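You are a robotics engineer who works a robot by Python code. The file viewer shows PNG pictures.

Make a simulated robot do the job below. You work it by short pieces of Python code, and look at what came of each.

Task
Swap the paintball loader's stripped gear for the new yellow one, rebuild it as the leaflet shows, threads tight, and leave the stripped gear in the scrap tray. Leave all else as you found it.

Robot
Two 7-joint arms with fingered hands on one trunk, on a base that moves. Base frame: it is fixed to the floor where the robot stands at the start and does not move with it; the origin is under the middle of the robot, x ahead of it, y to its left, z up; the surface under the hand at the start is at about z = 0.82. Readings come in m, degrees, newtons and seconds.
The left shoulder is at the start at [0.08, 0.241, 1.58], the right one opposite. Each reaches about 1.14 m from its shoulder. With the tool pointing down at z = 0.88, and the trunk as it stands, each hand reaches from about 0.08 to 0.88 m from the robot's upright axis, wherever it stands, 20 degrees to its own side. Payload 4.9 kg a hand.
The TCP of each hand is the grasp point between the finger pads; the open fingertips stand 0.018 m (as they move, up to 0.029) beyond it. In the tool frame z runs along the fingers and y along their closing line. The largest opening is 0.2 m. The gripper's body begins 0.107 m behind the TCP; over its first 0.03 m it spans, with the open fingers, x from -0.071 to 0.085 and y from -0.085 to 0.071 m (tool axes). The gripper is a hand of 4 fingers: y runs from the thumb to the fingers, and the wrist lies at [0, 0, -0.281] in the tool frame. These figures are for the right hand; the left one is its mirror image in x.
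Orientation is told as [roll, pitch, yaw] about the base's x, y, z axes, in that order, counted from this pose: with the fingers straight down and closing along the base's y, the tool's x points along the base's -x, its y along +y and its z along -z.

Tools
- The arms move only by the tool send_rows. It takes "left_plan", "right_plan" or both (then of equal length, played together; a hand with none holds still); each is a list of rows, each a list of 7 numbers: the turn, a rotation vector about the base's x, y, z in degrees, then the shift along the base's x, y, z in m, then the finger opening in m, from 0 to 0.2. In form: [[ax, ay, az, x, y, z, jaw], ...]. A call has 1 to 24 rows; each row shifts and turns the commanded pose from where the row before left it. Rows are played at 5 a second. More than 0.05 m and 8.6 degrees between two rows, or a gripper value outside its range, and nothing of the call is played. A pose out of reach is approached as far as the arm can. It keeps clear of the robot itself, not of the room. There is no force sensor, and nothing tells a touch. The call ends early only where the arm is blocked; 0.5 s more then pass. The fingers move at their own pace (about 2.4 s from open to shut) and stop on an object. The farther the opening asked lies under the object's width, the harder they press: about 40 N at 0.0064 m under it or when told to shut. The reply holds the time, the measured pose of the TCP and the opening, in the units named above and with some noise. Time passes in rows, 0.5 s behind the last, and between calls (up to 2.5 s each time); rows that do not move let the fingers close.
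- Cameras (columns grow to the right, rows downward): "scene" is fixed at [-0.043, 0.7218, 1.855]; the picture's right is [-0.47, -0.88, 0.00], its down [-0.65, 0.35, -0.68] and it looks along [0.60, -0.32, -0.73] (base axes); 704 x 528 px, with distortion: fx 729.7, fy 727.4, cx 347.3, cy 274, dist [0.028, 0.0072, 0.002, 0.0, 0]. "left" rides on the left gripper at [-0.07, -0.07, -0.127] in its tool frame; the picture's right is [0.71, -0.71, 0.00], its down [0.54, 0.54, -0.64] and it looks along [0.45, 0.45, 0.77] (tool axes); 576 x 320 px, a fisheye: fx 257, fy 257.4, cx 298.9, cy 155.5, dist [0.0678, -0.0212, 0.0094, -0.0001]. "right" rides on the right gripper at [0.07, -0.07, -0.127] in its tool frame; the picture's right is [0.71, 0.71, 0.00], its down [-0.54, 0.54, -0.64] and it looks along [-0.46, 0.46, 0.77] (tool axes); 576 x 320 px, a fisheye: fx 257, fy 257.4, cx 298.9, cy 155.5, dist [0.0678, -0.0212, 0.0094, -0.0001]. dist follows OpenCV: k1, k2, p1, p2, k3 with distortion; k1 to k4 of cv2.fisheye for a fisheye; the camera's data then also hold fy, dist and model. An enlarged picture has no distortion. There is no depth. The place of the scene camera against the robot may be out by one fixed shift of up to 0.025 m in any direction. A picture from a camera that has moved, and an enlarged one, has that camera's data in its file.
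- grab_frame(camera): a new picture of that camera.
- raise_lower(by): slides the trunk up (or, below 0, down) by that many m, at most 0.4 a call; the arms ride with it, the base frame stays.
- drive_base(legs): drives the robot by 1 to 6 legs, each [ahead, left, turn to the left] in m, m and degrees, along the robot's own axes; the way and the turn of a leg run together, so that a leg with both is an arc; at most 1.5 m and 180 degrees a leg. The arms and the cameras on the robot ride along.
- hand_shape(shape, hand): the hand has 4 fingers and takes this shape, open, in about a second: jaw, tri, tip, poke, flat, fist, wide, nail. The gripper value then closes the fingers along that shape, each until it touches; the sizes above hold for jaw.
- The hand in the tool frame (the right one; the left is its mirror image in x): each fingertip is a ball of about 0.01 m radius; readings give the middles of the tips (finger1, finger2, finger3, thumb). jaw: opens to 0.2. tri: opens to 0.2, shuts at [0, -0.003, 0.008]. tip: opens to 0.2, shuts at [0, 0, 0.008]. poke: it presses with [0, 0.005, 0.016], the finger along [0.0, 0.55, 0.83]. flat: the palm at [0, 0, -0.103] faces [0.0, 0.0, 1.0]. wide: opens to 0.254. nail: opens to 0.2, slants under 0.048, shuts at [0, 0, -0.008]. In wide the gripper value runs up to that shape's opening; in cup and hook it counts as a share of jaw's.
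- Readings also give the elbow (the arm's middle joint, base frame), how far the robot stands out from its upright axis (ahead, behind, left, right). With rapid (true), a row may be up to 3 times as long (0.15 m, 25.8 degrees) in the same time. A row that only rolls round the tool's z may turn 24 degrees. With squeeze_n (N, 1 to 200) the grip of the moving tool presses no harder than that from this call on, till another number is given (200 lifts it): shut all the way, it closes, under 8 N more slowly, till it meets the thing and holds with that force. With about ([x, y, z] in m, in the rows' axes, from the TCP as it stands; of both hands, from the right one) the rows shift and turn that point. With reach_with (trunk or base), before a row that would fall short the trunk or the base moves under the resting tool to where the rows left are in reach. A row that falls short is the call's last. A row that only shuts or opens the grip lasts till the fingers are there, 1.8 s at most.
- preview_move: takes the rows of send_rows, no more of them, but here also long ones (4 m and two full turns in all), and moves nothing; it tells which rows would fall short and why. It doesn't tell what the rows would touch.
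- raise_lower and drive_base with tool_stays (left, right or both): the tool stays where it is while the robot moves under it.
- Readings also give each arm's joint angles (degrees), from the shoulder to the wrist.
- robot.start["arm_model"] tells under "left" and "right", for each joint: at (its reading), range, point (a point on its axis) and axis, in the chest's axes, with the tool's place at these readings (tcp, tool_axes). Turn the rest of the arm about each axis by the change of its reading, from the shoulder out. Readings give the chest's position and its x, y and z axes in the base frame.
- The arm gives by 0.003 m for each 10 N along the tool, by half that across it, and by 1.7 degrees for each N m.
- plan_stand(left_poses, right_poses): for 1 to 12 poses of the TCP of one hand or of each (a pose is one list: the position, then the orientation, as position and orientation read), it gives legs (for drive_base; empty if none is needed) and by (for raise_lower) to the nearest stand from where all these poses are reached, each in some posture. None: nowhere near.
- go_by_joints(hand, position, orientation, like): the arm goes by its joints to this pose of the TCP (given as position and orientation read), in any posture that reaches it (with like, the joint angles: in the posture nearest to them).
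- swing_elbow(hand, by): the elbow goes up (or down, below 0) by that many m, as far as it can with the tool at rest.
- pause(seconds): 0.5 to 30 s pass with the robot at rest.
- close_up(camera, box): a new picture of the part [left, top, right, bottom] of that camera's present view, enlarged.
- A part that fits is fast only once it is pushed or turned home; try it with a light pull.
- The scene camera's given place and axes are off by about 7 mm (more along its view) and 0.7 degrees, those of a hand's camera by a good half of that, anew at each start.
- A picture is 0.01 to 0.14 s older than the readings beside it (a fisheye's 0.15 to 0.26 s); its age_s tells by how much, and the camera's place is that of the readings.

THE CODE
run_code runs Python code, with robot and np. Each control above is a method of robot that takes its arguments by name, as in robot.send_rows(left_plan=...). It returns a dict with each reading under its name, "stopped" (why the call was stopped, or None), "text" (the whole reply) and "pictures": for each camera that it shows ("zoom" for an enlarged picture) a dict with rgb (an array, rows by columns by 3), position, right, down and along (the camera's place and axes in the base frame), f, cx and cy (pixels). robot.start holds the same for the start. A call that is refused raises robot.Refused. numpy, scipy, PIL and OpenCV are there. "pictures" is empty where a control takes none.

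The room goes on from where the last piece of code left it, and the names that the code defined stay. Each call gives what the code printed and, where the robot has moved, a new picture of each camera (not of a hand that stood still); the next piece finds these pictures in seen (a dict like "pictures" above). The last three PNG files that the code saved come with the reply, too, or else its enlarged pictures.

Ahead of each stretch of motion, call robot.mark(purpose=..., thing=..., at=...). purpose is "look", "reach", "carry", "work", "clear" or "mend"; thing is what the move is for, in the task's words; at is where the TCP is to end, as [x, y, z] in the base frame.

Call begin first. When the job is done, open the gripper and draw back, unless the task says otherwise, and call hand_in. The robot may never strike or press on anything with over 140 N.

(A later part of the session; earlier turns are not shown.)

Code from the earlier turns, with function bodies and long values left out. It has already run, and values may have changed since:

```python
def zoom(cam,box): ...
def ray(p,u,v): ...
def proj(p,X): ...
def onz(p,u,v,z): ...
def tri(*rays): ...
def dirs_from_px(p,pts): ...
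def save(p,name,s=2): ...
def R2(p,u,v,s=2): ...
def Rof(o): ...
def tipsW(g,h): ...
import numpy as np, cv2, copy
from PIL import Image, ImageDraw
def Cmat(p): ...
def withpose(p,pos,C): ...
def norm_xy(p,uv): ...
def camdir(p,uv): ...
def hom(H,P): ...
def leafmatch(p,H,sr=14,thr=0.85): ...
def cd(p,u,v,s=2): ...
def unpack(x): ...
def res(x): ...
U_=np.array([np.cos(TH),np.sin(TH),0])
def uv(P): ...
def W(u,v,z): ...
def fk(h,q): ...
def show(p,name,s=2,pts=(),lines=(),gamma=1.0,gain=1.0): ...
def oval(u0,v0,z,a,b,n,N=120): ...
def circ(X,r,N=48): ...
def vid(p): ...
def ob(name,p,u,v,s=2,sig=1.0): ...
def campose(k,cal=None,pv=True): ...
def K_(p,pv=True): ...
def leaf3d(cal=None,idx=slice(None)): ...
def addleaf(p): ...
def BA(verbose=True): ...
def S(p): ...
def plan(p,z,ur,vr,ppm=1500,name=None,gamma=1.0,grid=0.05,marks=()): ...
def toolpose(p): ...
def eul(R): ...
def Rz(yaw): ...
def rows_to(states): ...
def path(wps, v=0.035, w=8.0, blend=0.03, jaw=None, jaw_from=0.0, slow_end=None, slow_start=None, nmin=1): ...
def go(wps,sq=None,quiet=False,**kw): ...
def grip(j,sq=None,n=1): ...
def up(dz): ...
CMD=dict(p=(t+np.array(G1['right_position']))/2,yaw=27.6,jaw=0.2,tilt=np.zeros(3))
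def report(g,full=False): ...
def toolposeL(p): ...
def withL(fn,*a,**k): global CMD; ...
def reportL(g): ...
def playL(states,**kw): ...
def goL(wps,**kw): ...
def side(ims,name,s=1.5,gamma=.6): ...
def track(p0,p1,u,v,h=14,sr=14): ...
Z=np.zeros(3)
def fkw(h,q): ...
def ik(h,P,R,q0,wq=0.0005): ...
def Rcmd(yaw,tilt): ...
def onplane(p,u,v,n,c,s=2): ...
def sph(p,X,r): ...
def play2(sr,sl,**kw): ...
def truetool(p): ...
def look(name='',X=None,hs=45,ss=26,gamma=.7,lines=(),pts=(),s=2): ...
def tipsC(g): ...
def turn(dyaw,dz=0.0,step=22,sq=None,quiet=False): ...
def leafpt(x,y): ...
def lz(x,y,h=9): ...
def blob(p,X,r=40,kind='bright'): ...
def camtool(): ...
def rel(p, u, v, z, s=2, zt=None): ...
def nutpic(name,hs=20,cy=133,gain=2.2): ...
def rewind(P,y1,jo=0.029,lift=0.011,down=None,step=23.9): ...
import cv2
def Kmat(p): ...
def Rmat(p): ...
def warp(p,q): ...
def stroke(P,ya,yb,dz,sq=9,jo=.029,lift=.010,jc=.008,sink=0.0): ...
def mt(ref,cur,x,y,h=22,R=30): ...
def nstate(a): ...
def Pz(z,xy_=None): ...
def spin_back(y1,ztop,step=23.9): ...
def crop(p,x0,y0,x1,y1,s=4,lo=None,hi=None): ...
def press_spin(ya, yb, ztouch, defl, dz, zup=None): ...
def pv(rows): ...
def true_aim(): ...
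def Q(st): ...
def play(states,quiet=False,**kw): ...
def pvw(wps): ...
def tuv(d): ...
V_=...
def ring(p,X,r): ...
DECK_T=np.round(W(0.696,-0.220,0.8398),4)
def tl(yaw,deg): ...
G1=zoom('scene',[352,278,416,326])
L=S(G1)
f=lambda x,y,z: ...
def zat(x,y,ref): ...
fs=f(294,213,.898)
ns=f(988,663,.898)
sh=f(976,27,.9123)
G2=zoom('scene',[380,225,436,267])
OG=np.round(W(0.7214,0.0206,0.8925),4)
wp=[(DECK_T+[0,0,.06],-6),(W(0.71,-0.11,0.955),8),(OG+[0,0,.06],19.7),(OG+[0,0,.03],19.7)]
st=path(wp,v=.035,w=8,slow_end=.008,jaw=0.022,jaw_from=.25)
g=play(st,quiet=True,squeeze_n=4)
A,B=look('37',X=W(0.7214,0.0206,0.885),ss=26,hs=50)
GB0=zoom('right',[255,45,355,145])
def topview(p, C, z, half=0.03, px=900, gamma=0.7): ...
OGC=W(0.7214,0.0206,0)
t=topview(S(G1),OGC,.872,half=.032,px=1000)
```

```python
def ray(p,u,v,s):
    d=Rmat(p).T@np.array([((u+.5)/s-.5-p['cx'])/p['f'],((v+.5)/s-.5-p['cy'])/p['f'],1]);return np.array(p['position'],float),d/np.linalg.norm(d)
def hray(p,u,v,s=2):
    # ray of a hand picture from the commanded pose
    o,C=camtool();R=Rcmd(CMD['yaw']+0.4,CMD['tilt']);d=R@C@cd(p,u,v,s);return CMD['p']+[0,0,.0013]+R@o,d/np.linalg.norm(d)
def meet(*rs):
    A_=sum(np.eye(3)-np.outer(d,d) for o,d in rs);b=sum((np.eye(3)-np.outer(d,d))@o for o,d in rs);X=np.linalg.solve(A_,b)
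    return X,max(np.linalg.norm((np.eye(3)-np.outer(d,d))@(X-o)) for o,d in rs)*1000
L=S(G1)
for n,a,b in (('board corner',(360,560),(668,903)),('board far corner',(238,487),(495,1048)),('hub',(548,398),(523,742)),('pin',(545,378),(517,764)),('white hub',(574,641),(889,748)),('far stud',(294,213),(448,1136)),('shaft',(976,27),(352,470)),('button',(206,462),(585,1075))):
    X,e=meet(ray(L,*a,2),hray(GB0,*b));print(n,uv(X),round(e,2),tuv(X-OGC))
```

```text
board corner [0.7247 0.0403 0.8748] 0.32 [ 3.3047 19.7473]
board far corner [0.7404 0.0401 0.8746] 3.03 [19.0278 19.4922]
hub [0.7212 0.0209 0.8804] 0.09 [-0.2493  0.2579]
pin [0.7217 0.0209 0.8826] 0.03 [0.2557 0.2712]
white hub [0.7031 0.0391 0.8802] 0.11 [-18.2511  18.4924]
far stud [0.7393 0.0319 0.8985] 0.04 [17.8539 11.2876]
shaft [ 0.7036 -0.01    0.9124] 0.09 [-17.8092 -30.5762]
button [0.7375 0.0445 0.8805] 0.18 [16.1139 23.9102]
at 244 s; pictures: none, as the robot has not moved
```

```python
OG=np.round(W(0.7213,0.0209,0.8935),4);YG=24.7
robot.mark(purpose='reach',thing='stripped gear',at=[float(x) for x in OG])
g=play([(OG+[0,0,.018],22,.018,Z),(OG+[0,0,.009],YG,.018,Z),(OG+[0,0,.003],YG,.018,Z),(OG,YG,.018,Z)],quiet=True);report(g)
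A,B=look('39',X=W(0.7214,0.0206,0.885),ss=26,hs=50,gamma=.6)
```

```text
t 245.4 stop None | cmd [0.672  0.2628 0.8935] yaw 24.7 | read-cmd [-0.2 -0.7  1.7] ori [-0.3, 0.0, 25.1] open 0.0179 | cam-cmd [0.3 0.  1.9] [-0.23 -0.06 25.19]
   q [-51.9, 14.4, 44.7, 88.6, -10.5, -98.6, -81.0] tips [[0.1456, -0.0004, -0.0127], [0.0006, 0.0185, 0.0083], [-0.1445, 0.0001, -0.0107], [0.0002, -0.0184, 0.0078]]
at 245 s; pictures: scene, right, s39.png, h39.png
```

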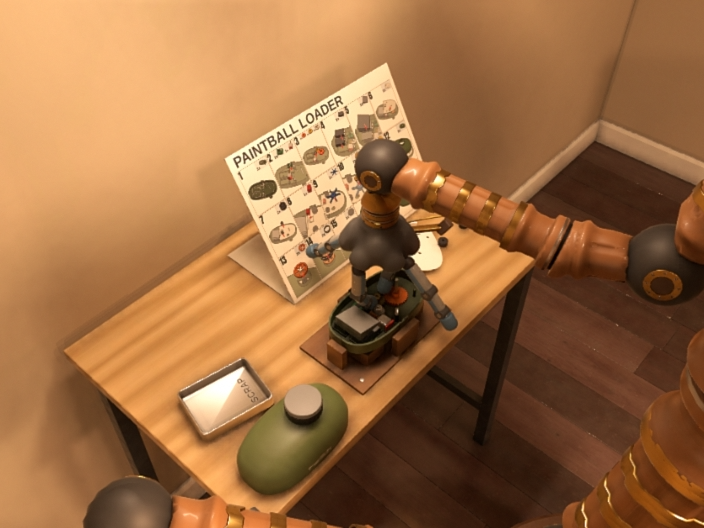

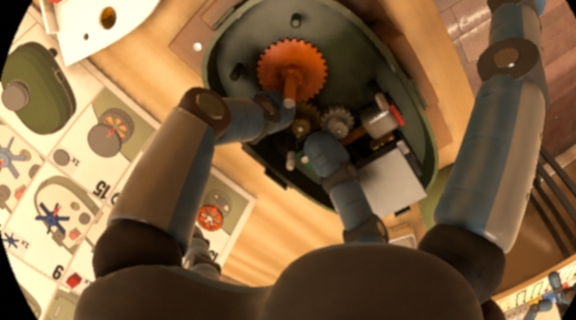

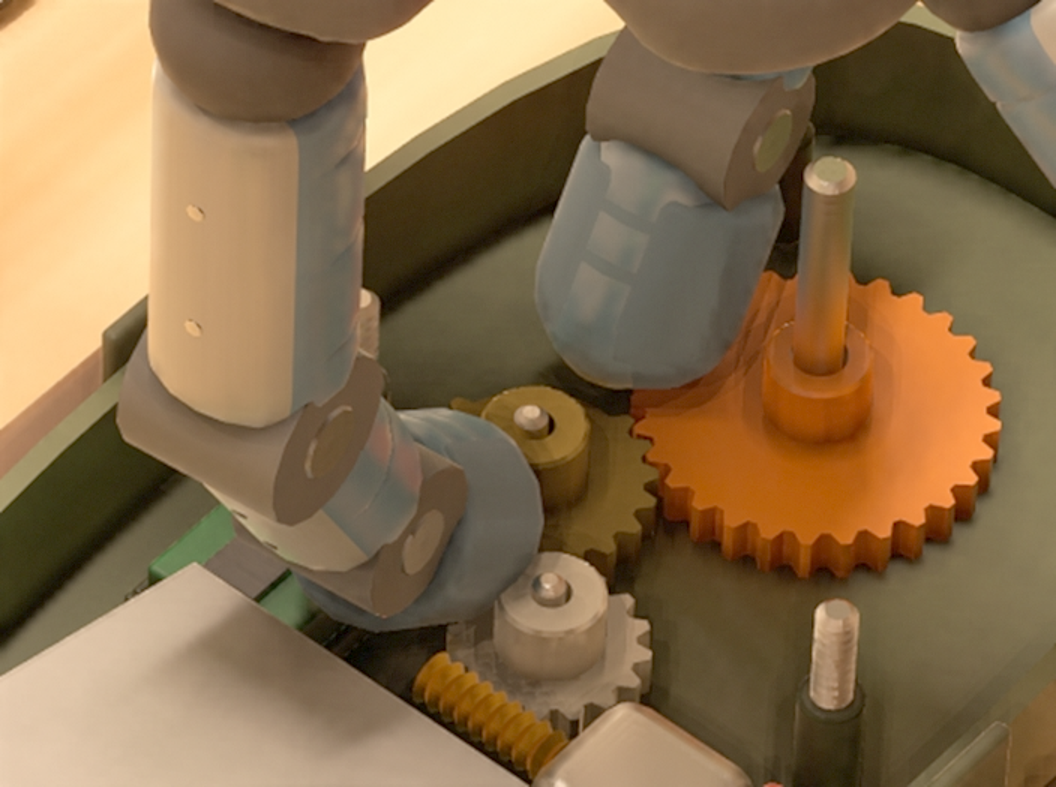

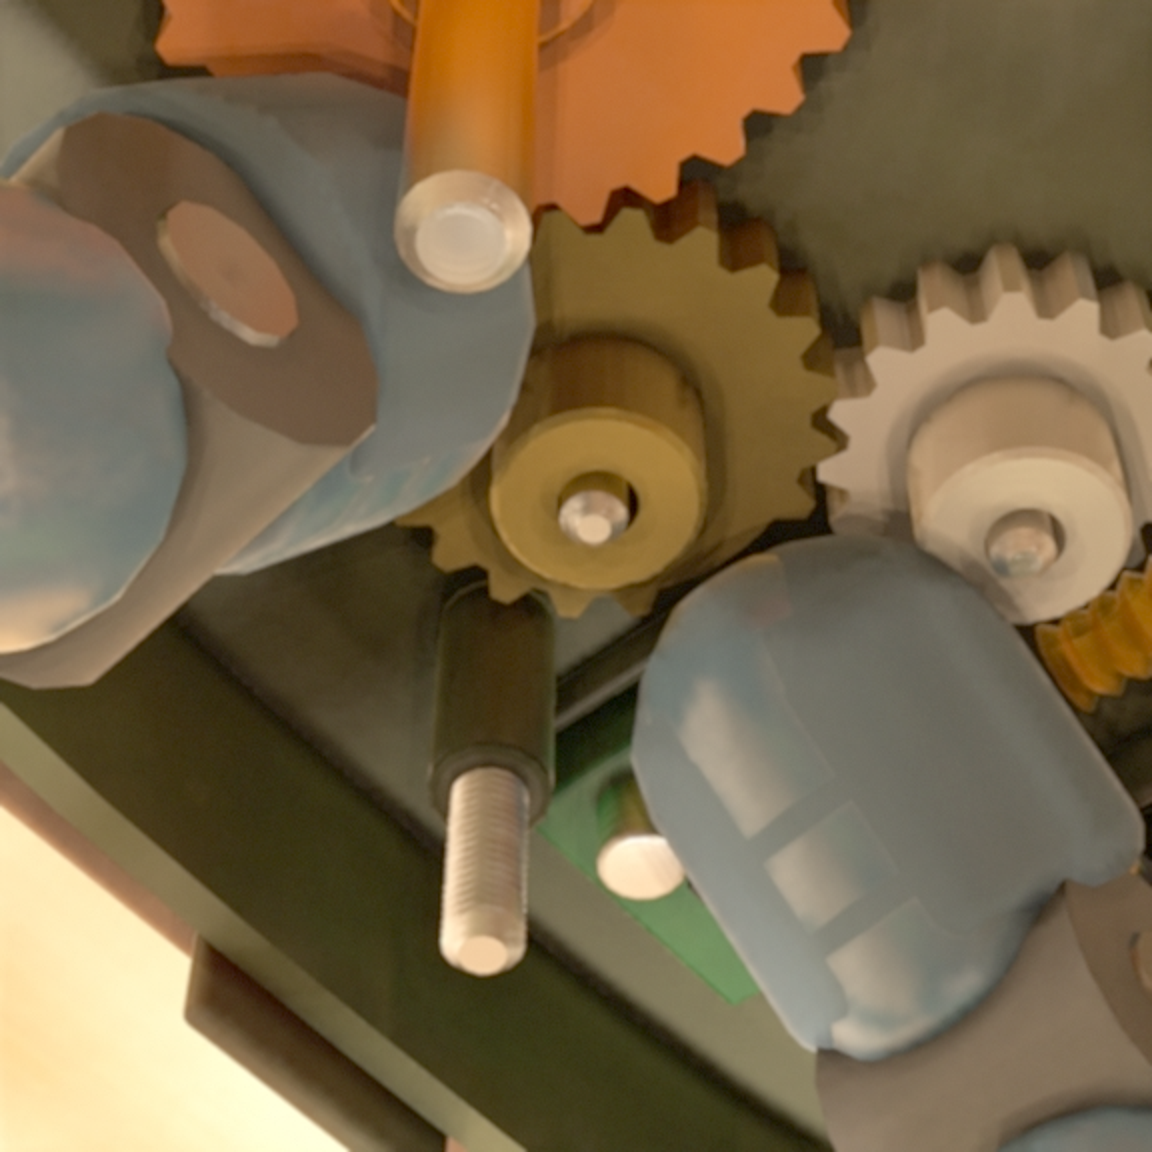

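```python
GB1=B
g=play([(OG-[0,0,.001],YG,.004,Z)],quiet=True,squeeze_n=4);report(g)
GB2=zoom('right',[249,85,349,185]);show(K_(GB2),'h40.png',s=1.5,gamma=.6)
```

```text
t 246.1 stop None | cmd [0.672  0.2628 0.8925] yaw 24.7 | read-cmd [-0.3 -0.2  2.4] ori [-0.3, 0.0, 25.1] open 0.0083 | cam-cmd [0.2 0.5 2.5] [-0.21 -0.08 25.2 ]
   q [-51.9, 14.5, 44.7, 88.5, -10.5, -98.6, -81.0] tips [[0.1456, -0.0004, -0.0127], [-0.0004, 0.0144, 0.0078], [-0.1419, -0.0001, -0.01], [0.0, -0.0141, 0.008]]
at 246 s; pictures: scene, right, h40.png
```

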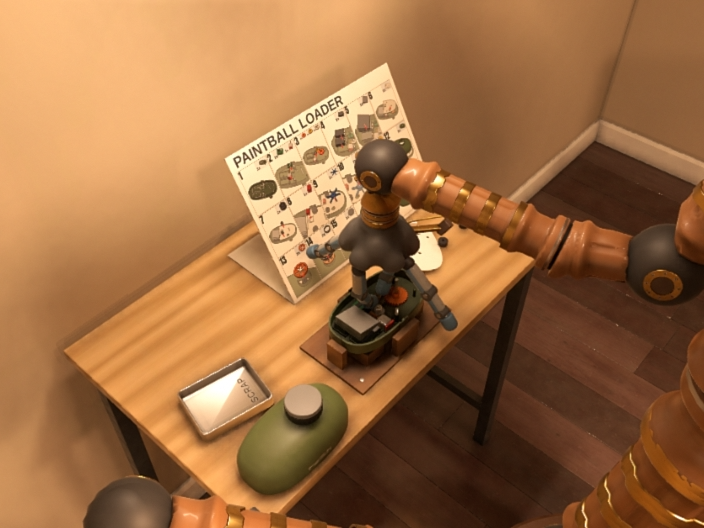

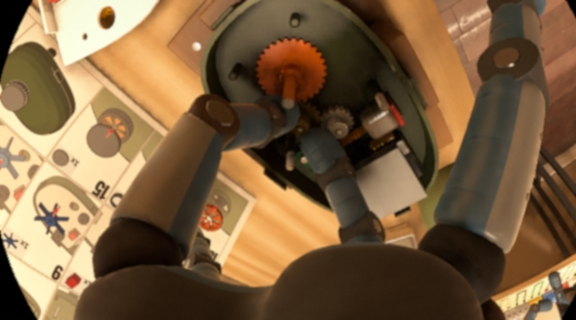

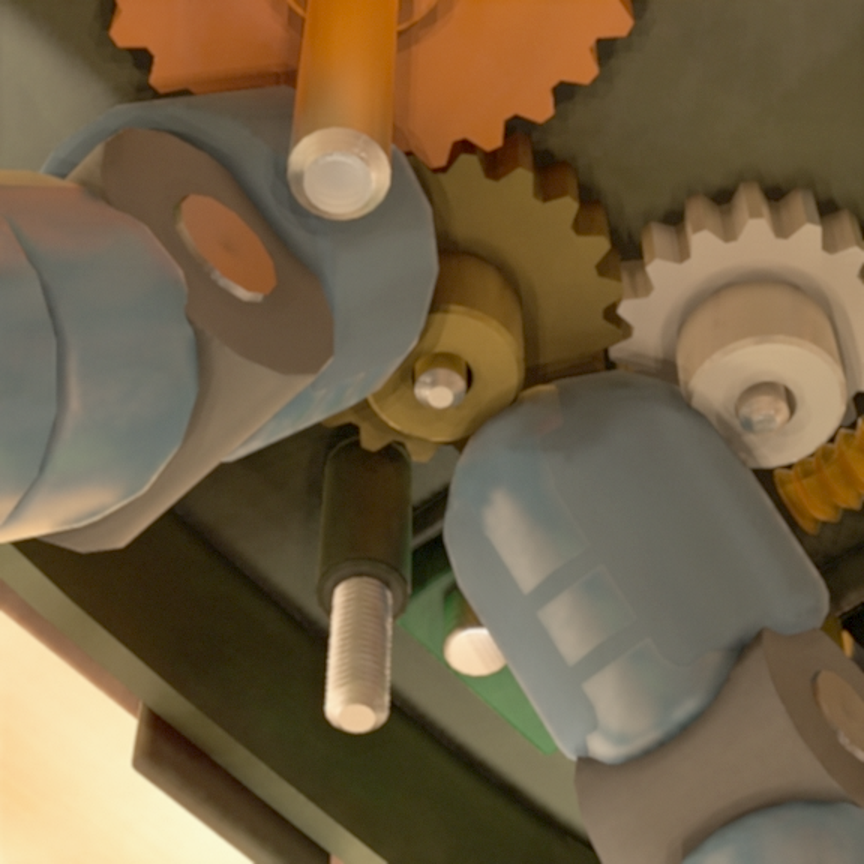

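```python
robot.mark(purpose='carry',thing='stripped gear',at=[float(x) for x in OG+[0,0,.006]])
g=play([(OG+[0,0,.002],YG,.004,Z),(OG+[0,0,.006],YG,.004,Z)],quiet=True);report(g)
A,B=look('41',X=W(0.7214,0.0206,0.885),ss=26,hs=50,gamma=.6)
```

```text
t 247.0 stop None | cmd [0.672  0.2628 0.8995] yaw 24.7 | read-cmd [ 0.2 -1.7  1.4] ori [-0.3, 0.0, 25.1] open 0.0081 | cam-cmd [1.5 0.2 0.7] [-0.39 -0.13 25.21]
   q [-51.8, 14.5, 44.6, 89.3, -10.5, -99.4, -81.1] tips [[0.1272, 0.0, 0.0012], [0.0002, 0.0088, 0.0048], [-0.131, -0.0001, -0.0013], [-0.0001, -0.0085, 0.0061]]
at 247 s; pictures: scene, right, s41.png, h41.png
```

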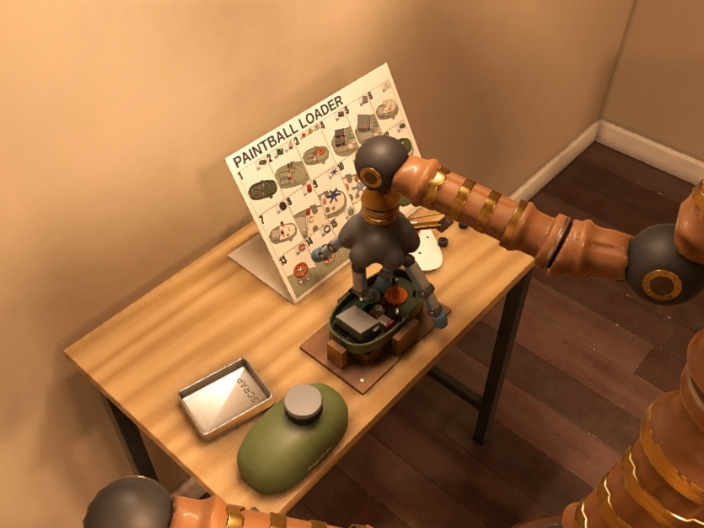

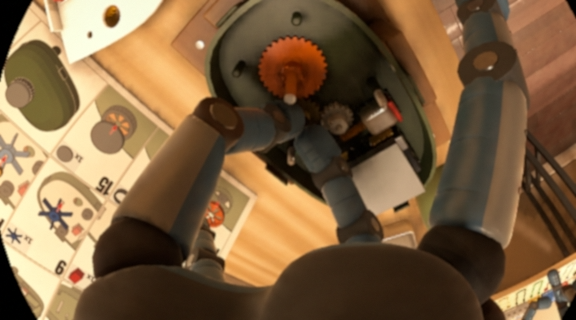

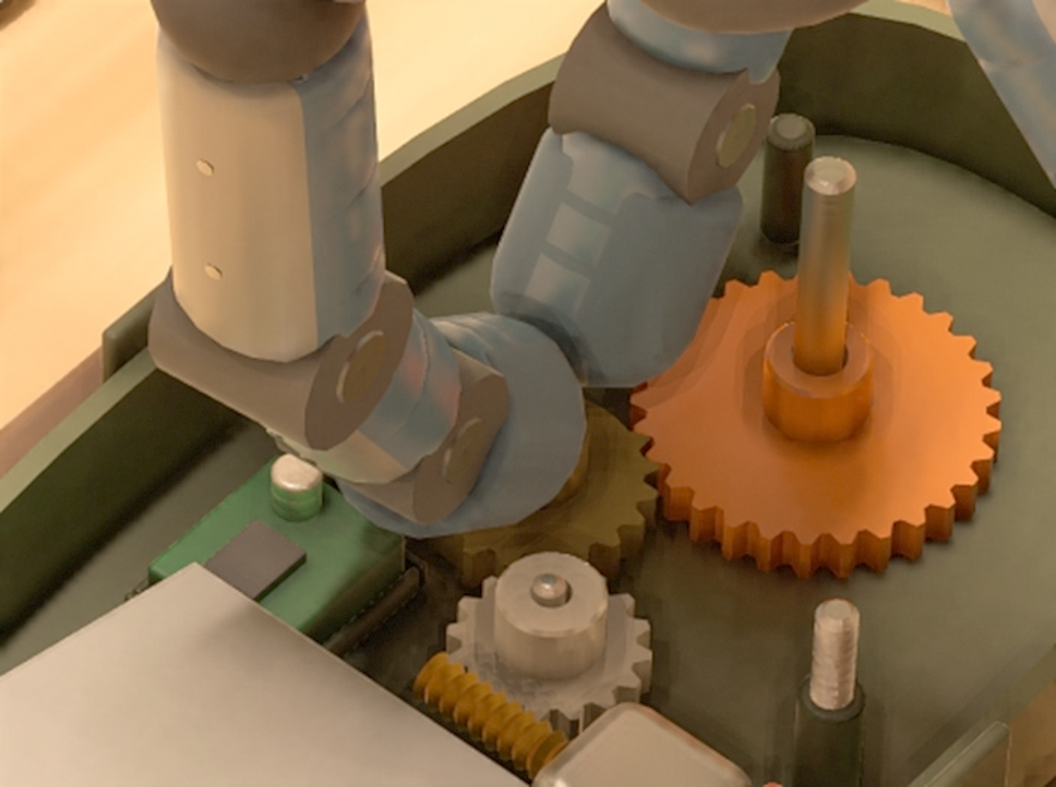

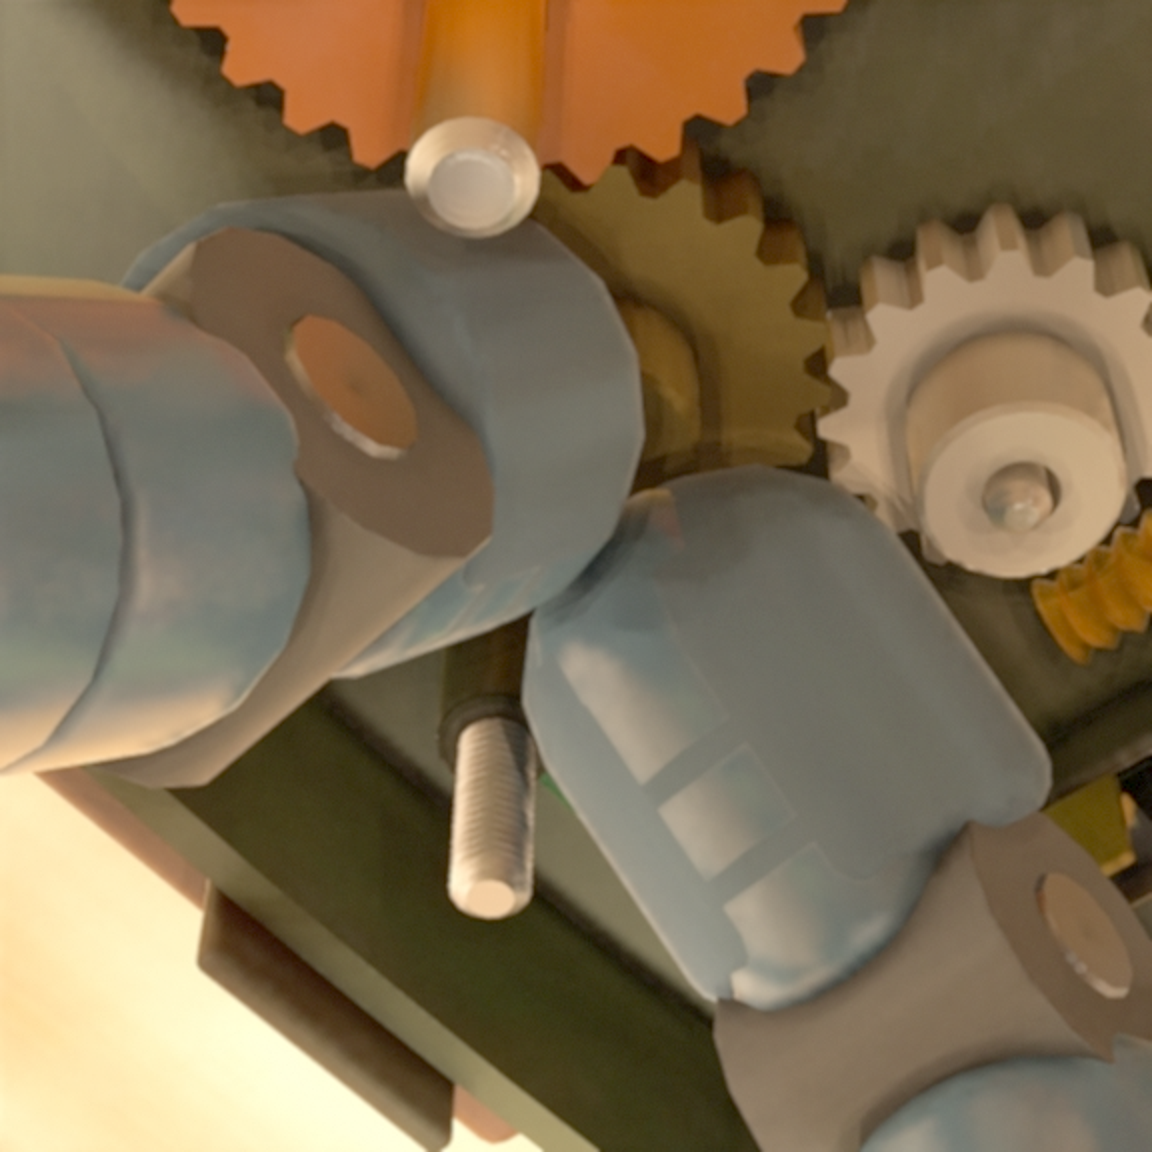

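```python
robot.mark(purpose='mend',thing='stripped gear',at=[float(x) for x in OG-[0,0,.006]])
YG=28.5;o=OG.copy();o[2]=0
g=play([(o+[0,0,.8995],YG,.015,Z),(o+[0,0,.895],YG,.015,Z),(o+[0,0,.892],YG,.015,Z)],quiet=True,squeeze_n=3);report(g)
g=play([(o+[0,0,.890],YG,.010,Z),(o+[0,0,.8878],YG,.010,Z)],quiet=True);report(g)
A,B=look('42',X=W(0.7214,0.0206,0.885),ss=26,hs=50,gamma=.6)
```

```text
t 248.1 stop None | cmd [0.672  0.2628 0.892 ] yaw 28.5 | read-cmd [-0.1 -0.4  1.5] ori [-0.4, 0.0, 28.7] open 0.0149 | cam-cmd [0.9 0.7 2. ] [-0.47 -0.04 28.71]
   q [-51.1, 14.3, 43.7, 88.3, -10.3, -98.5, -84.2] tips [[0.1461, 0.0008, -0.0126], [0.0001, 0.0169, 0.0078], [-0.1434, 0.0001, -0.0102], [0.0001, -0.0173, 0.0085]]
t 249.0 stop None | cmd [0.672  0.2628 0.8878] yaw 28.5 | read-cmd [0.8 0.6 2.8] ori [-0.1, -0.1, 28.7] open 0.0133 | cam-cmd [0.5 0.7 4.3] [-0.06 -0.11 28.62]
   q [-51.0, 14.3, 43.7, 88.0, -10.0, -98.0, -84.2] tips [[0.1402, -0.0004, -0.0082], [0.001, 0.0138, 0.007], [-0.1396, 0.0002, -0.0074], [-0.0001, -0.0153, 0.0074]]
at 249 s; pictures: scene, right, s42.png, h42.png
```

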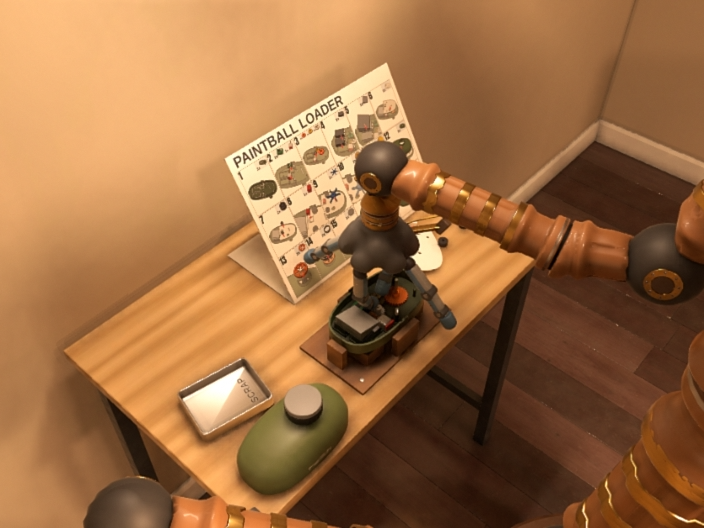

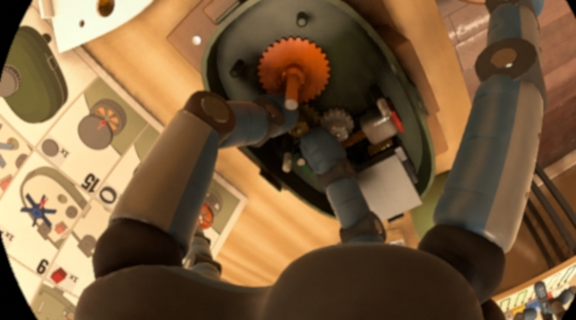

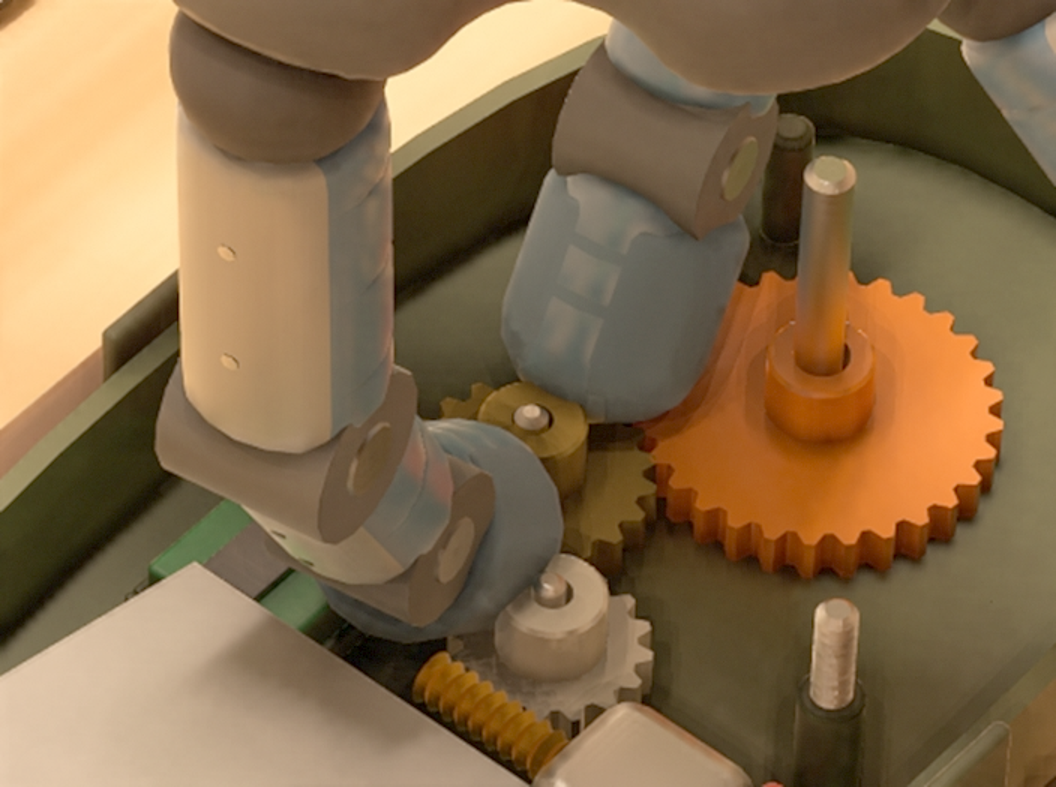

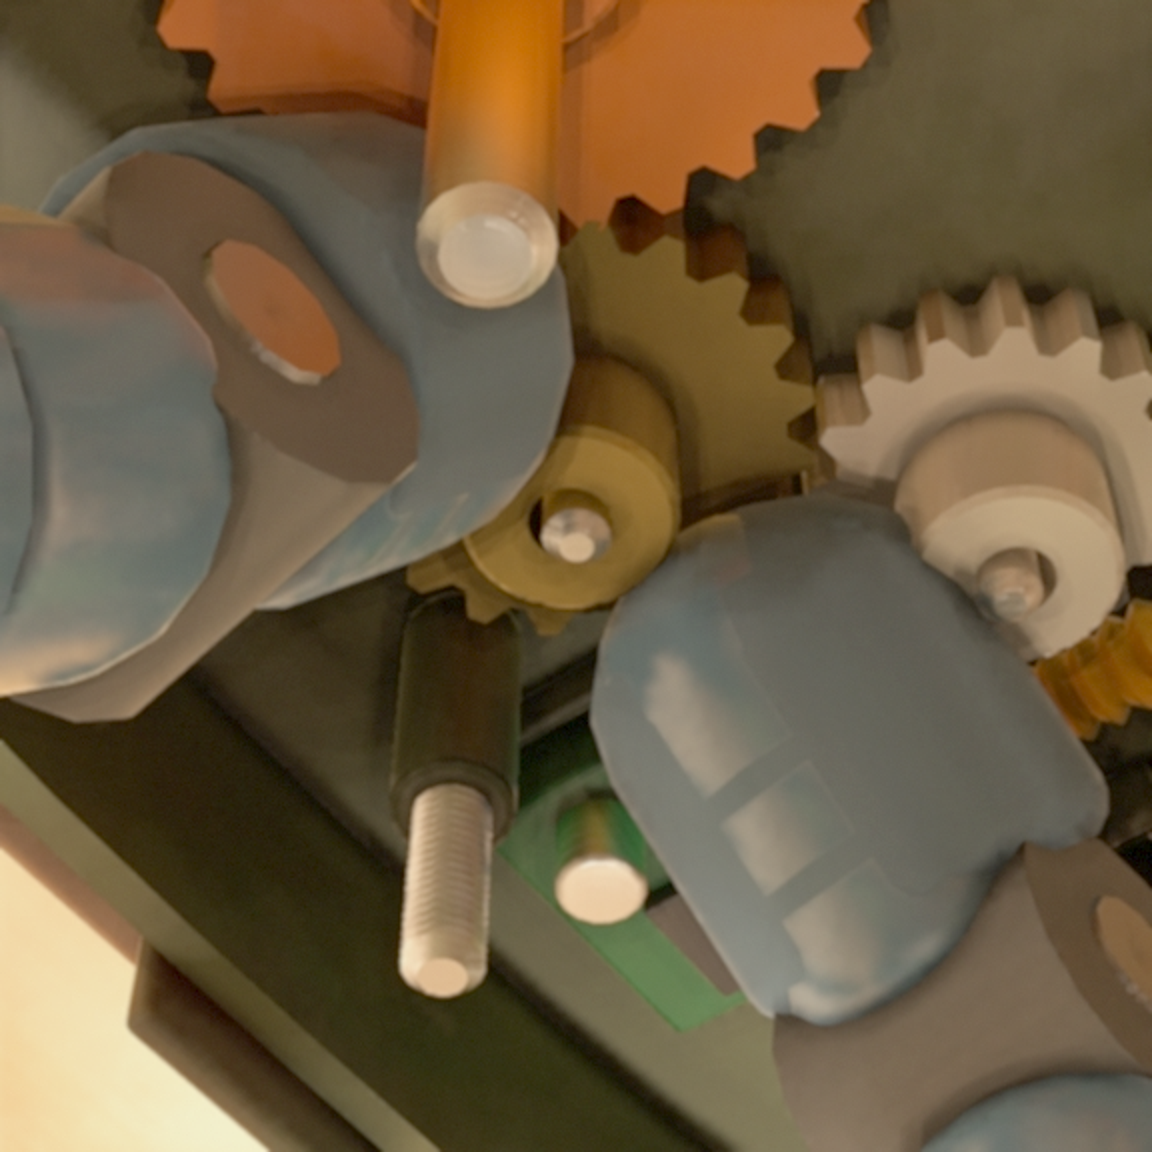

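```python
robot.mark(purpose='carry',thing='stripped gear',at=[float(x) for x in o+[0,0,.895]])
g=play([(o+[0,0,.890],YG,.010,Z),(o+[0,0,.8925],YG,.010,Z),(o+[0,0,.895],YG,.010,Z)],quiet=True);report(g)
A,B=look('43',X=W(0.7214,0.0206,0.885),ss=26,hs=50,gamma=.6)
```

```text
t 250.1 stop None | cmd [0.672  0.2628 0.895 ] yaw 28.5 | read-cmd [-0.9  0.  -0.1] ori [-0.3, 0.0, 28.8] open 0.0132 | cam-cmd [0.6 0.7 2.7] [-0.27 -0.03 28.65]
   q [-51.0, 14.2, 43.5, 88.7, -10.1, -98.9, -84.2] tips [[0.1328, 0.0, -0.0019], [0.0002, 0.0149, 0.0081], [-0.1342, 0.0002, -0.005], [-0.0001, -0.0153, 0.0074]]
at 250 s; pictures: scene, right, s43.png, h43.png
```

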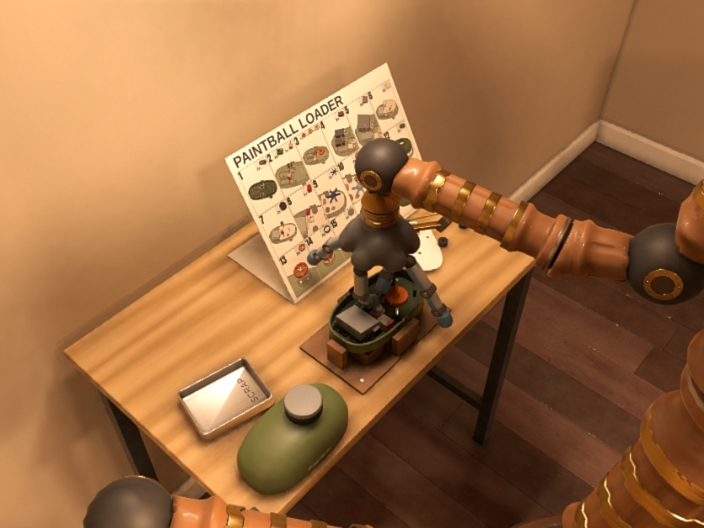

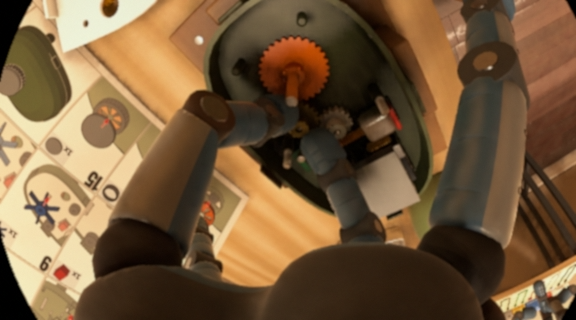

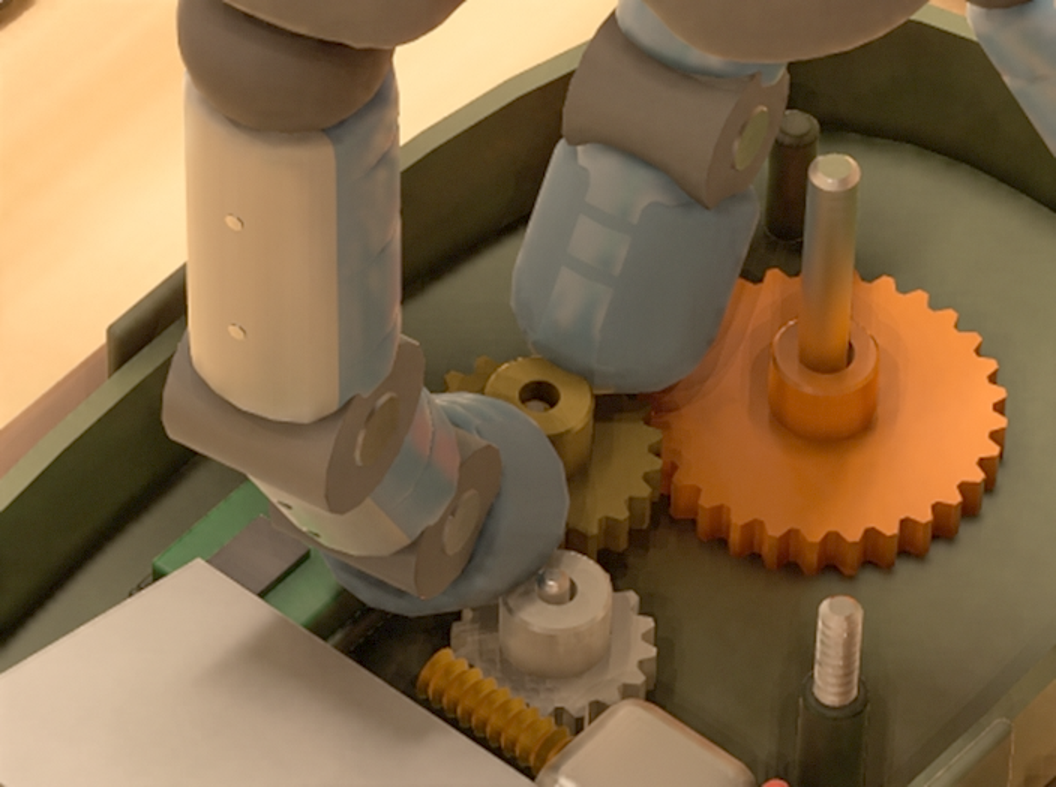

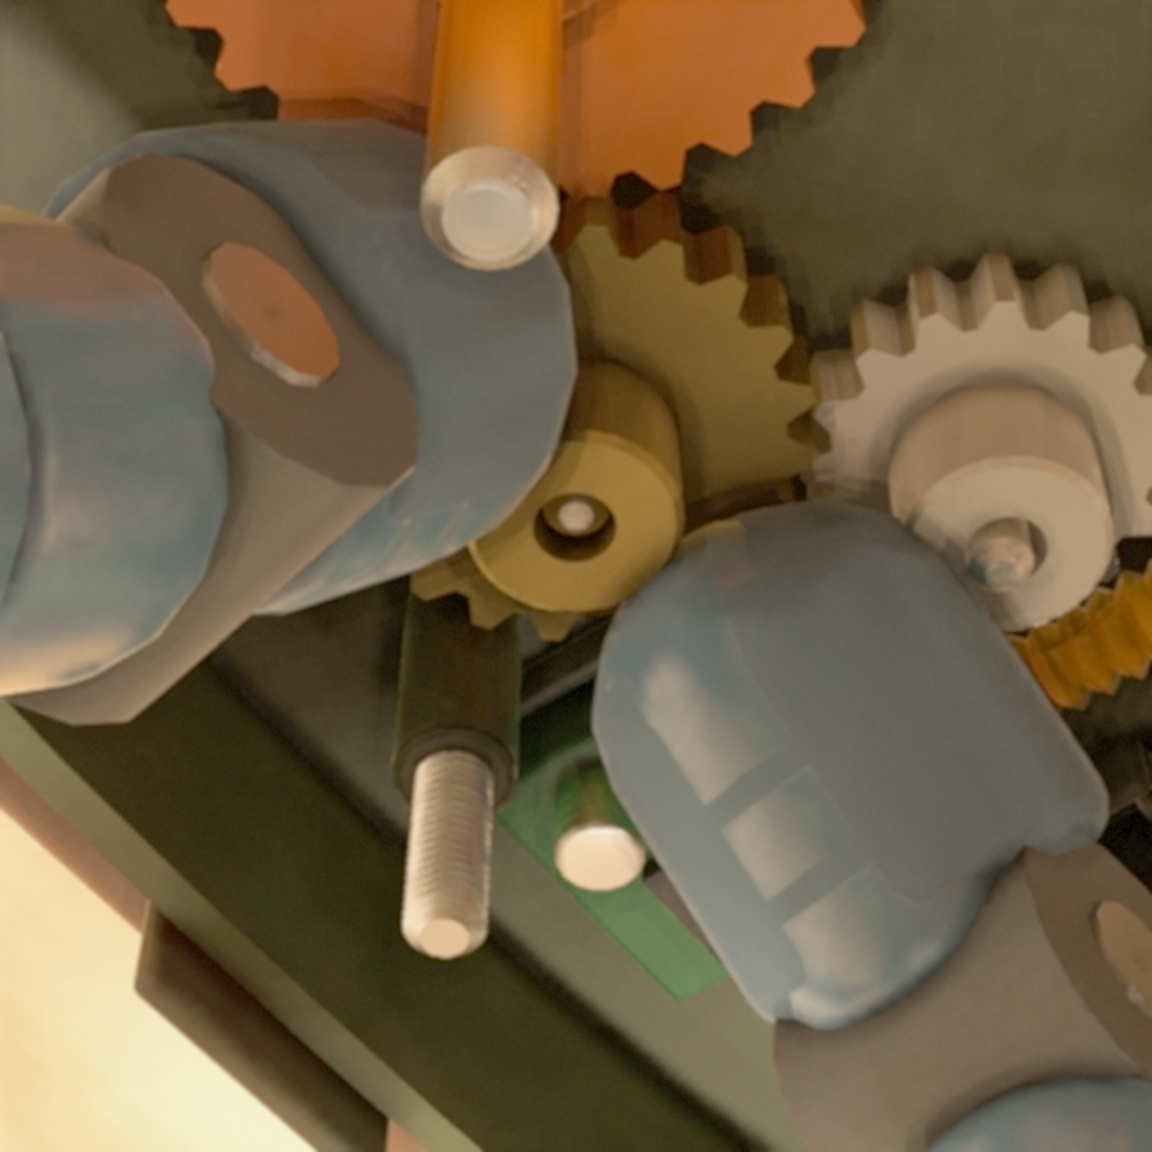

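```python
g=play([(o+[0,0,z],YG,.010,Z) for z in (.900,.906,.913,.921,.932)],quiet=True);report(g)
A,B=look('44',X=W(0.7214,0.0206,0.895),ss=30,hs=50,gamma=.6)
GH0=B
for (u_,v_) in ((0.787,0.315),(0.778,0.305),(0.77,0.295)):
    TT=W(u_,v_,0.844);st=path([(o+[0,0,.955],20),(TT+[0,0,.09],-50),(TT,-55)],v=.1,w=25)
    print(u_,v_,robot.preview_move(right_plan=rows_to(st))['text'][:420].replace('\n',' | '))
```

```text
t 251.5 stop None | cmd [0.672  0.2628 0.932 ] yaw 28.5 | read-cmd [ 0.7 -0.7  0.6] ori [-0.3, -0.1, 28.8] open 0.0131 | cam-cmd [0.9 0.5 1.3] [-0.31 -0.06 28.62]
   q [-52.3, 15.2, 45.0, 93.2, -11.3, -103.5, -85.3] tips [[0.1328, 0.0, -0.0019], [0.0001, 0.0134, 0.0072], [-0.1324, 0.0003, -0.002], [-0.0001, -0.0153, 0.0074]]
0.787 0.315 right hand would fall short: row 5, 6 (row 5: the arm is stretched; short by 0.004 m and 0.0 degrees; the last pose is in reach with the trunk moved by -0.05 m; with reach_with the robot looks for a place from which the rows are in reach) | right fingertips at the last pose, as now bent (base frame): [[0.558, 0.67, 0.847], [0.646, 0.57, 0.837], [0.711, 0.454, 0.846], [0.622, 0.553, 0.837]]
0.778 0.305 right hand would fall short: row 6 (row 6: the arm is stretched; short by 0.018 m and 1.0 degrees; the last pose is in reach with the trunk moved by -0.05 m; with reach_with the robot looks for a place from which the rows are in reach) | right fingertips at the last pose, as now bent (base frame): [[0.553, 0.658, 0.846], [0.641, 0.557, 0.837], [0.706, 0.442, 0.846], [0.617, 0.541, 0.837]]
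0.77 0.295 every row is in reach | right fingertips at the last pose, as now bent (base frame): [[0.548, 0.646, 0.846], [0.637, 0.545, 0.837], [0.702, 0.43, 0.846], [0.613, 0.529, 0.837]]
at 252 s; pictures: scene, right, s44.png, h44.png
```

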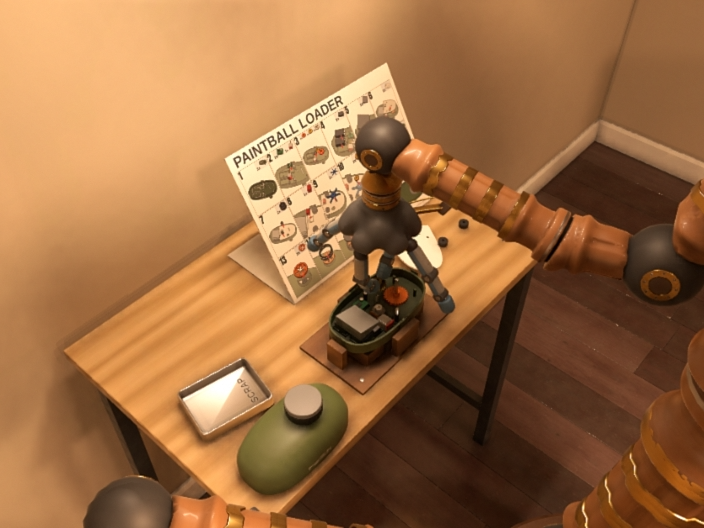

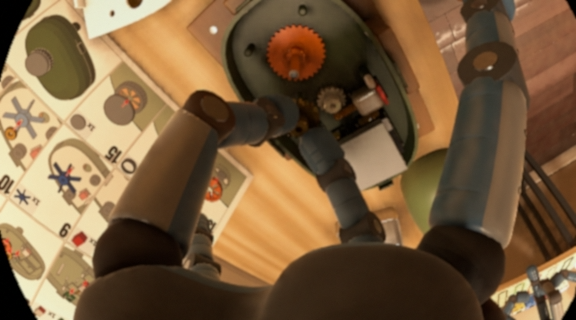

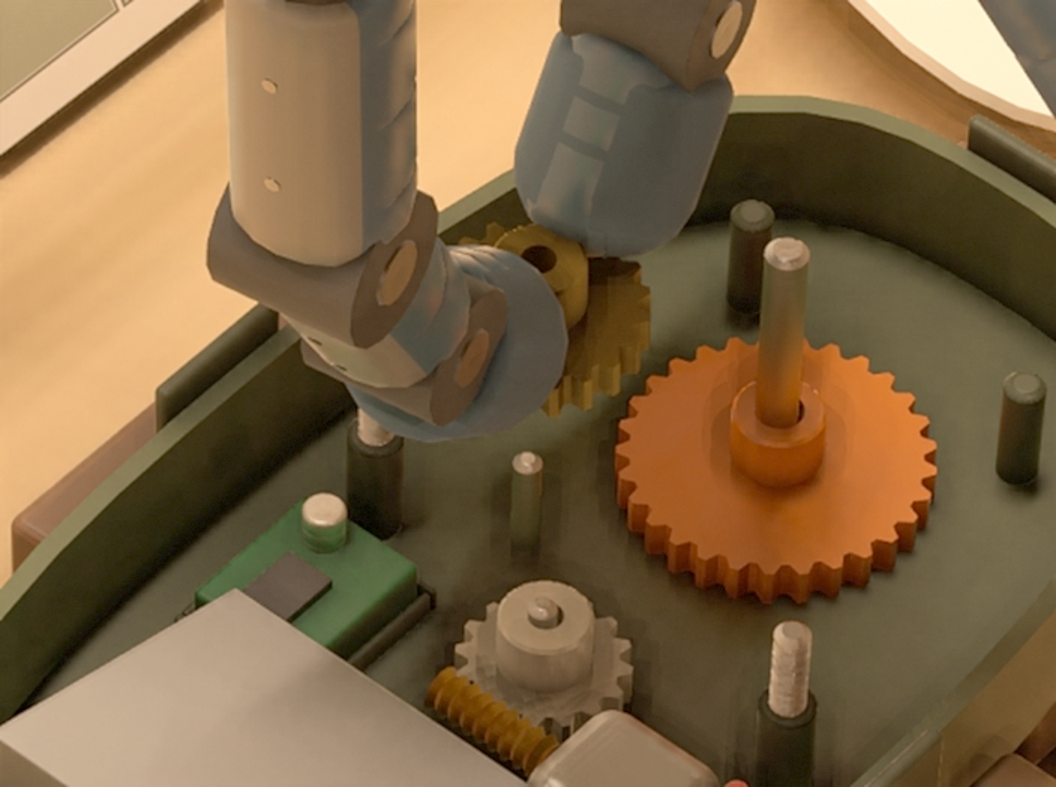

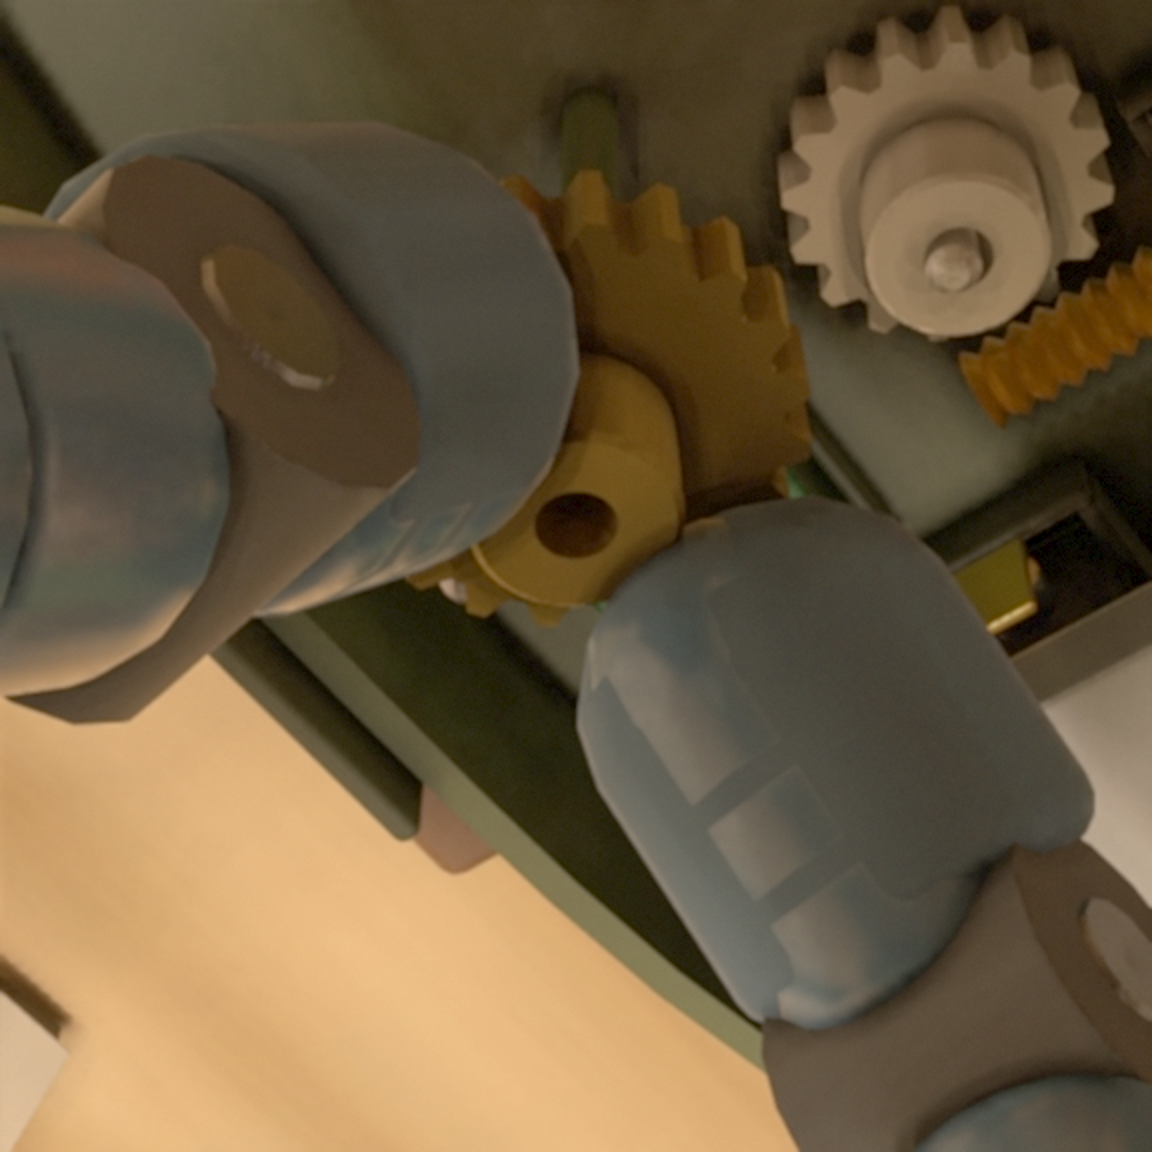

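```python
TT=np.round(W(0.773,0.298,0.846),4);robot.mark(purpose='carry',thing='stripped gear',at=[float(x) for x in TT])
a=np.radians(105.3);TTL=-6*(np.cos(a)*U_+np.sin(a)*V_)
wp=[(o+[0,0,.952],22,Z),(W(0.728,0.10,0.955),-8,Z),(W(0.752,0.22,0.945),-42,TTL*.6),(TT+[0,0,.055],-55,TTL),(TT+[0,0,.004],-55,TTL)]
st=path(wp,v=.025,w=7,slow_end=.008,slow_start=.01)
print(len(st),robot.preview_move(right_plan=rows_to(st[:24]))['text'][:200])
g=play(st,quiet=True);report(g)
A,B=look('45',X=W(0.773,0.298,0.83),ss=40,hs=50,gamma=.8)
```

```text
17 every row is in reach
right fingertips at the last pose, as now bent (base frame): [[0.55, 0.649, 0.853], [0.639, 0.55, 0.845], [0.704, 0.433, 0.852], [0.616, 0.533, 0.842]]
t 255.4 stop None | cmd [0.6273 0.5411 0.85  ] yaw -55.0 | read-cmd [ 1.3  1.2 -0.2] ori [5.9, -0.2, -54.6] open 0.0131 | cam-cmd [1.1 1.  0.7] [  5.94  -0.17 -54.49]
   q [-51.3, 44.5, 48.8, 38.0, -35.1, -68.0, 15.3] tips [[0.1328, 0.0, -0.0019], [0.0001, 0.0134, 0.0072], [-0.1324, 0.0003, -0.002], [0.0003, -0.0143, 0.0071]]
at 255 s; pictures: scene, right, s45.png, h45.png
```

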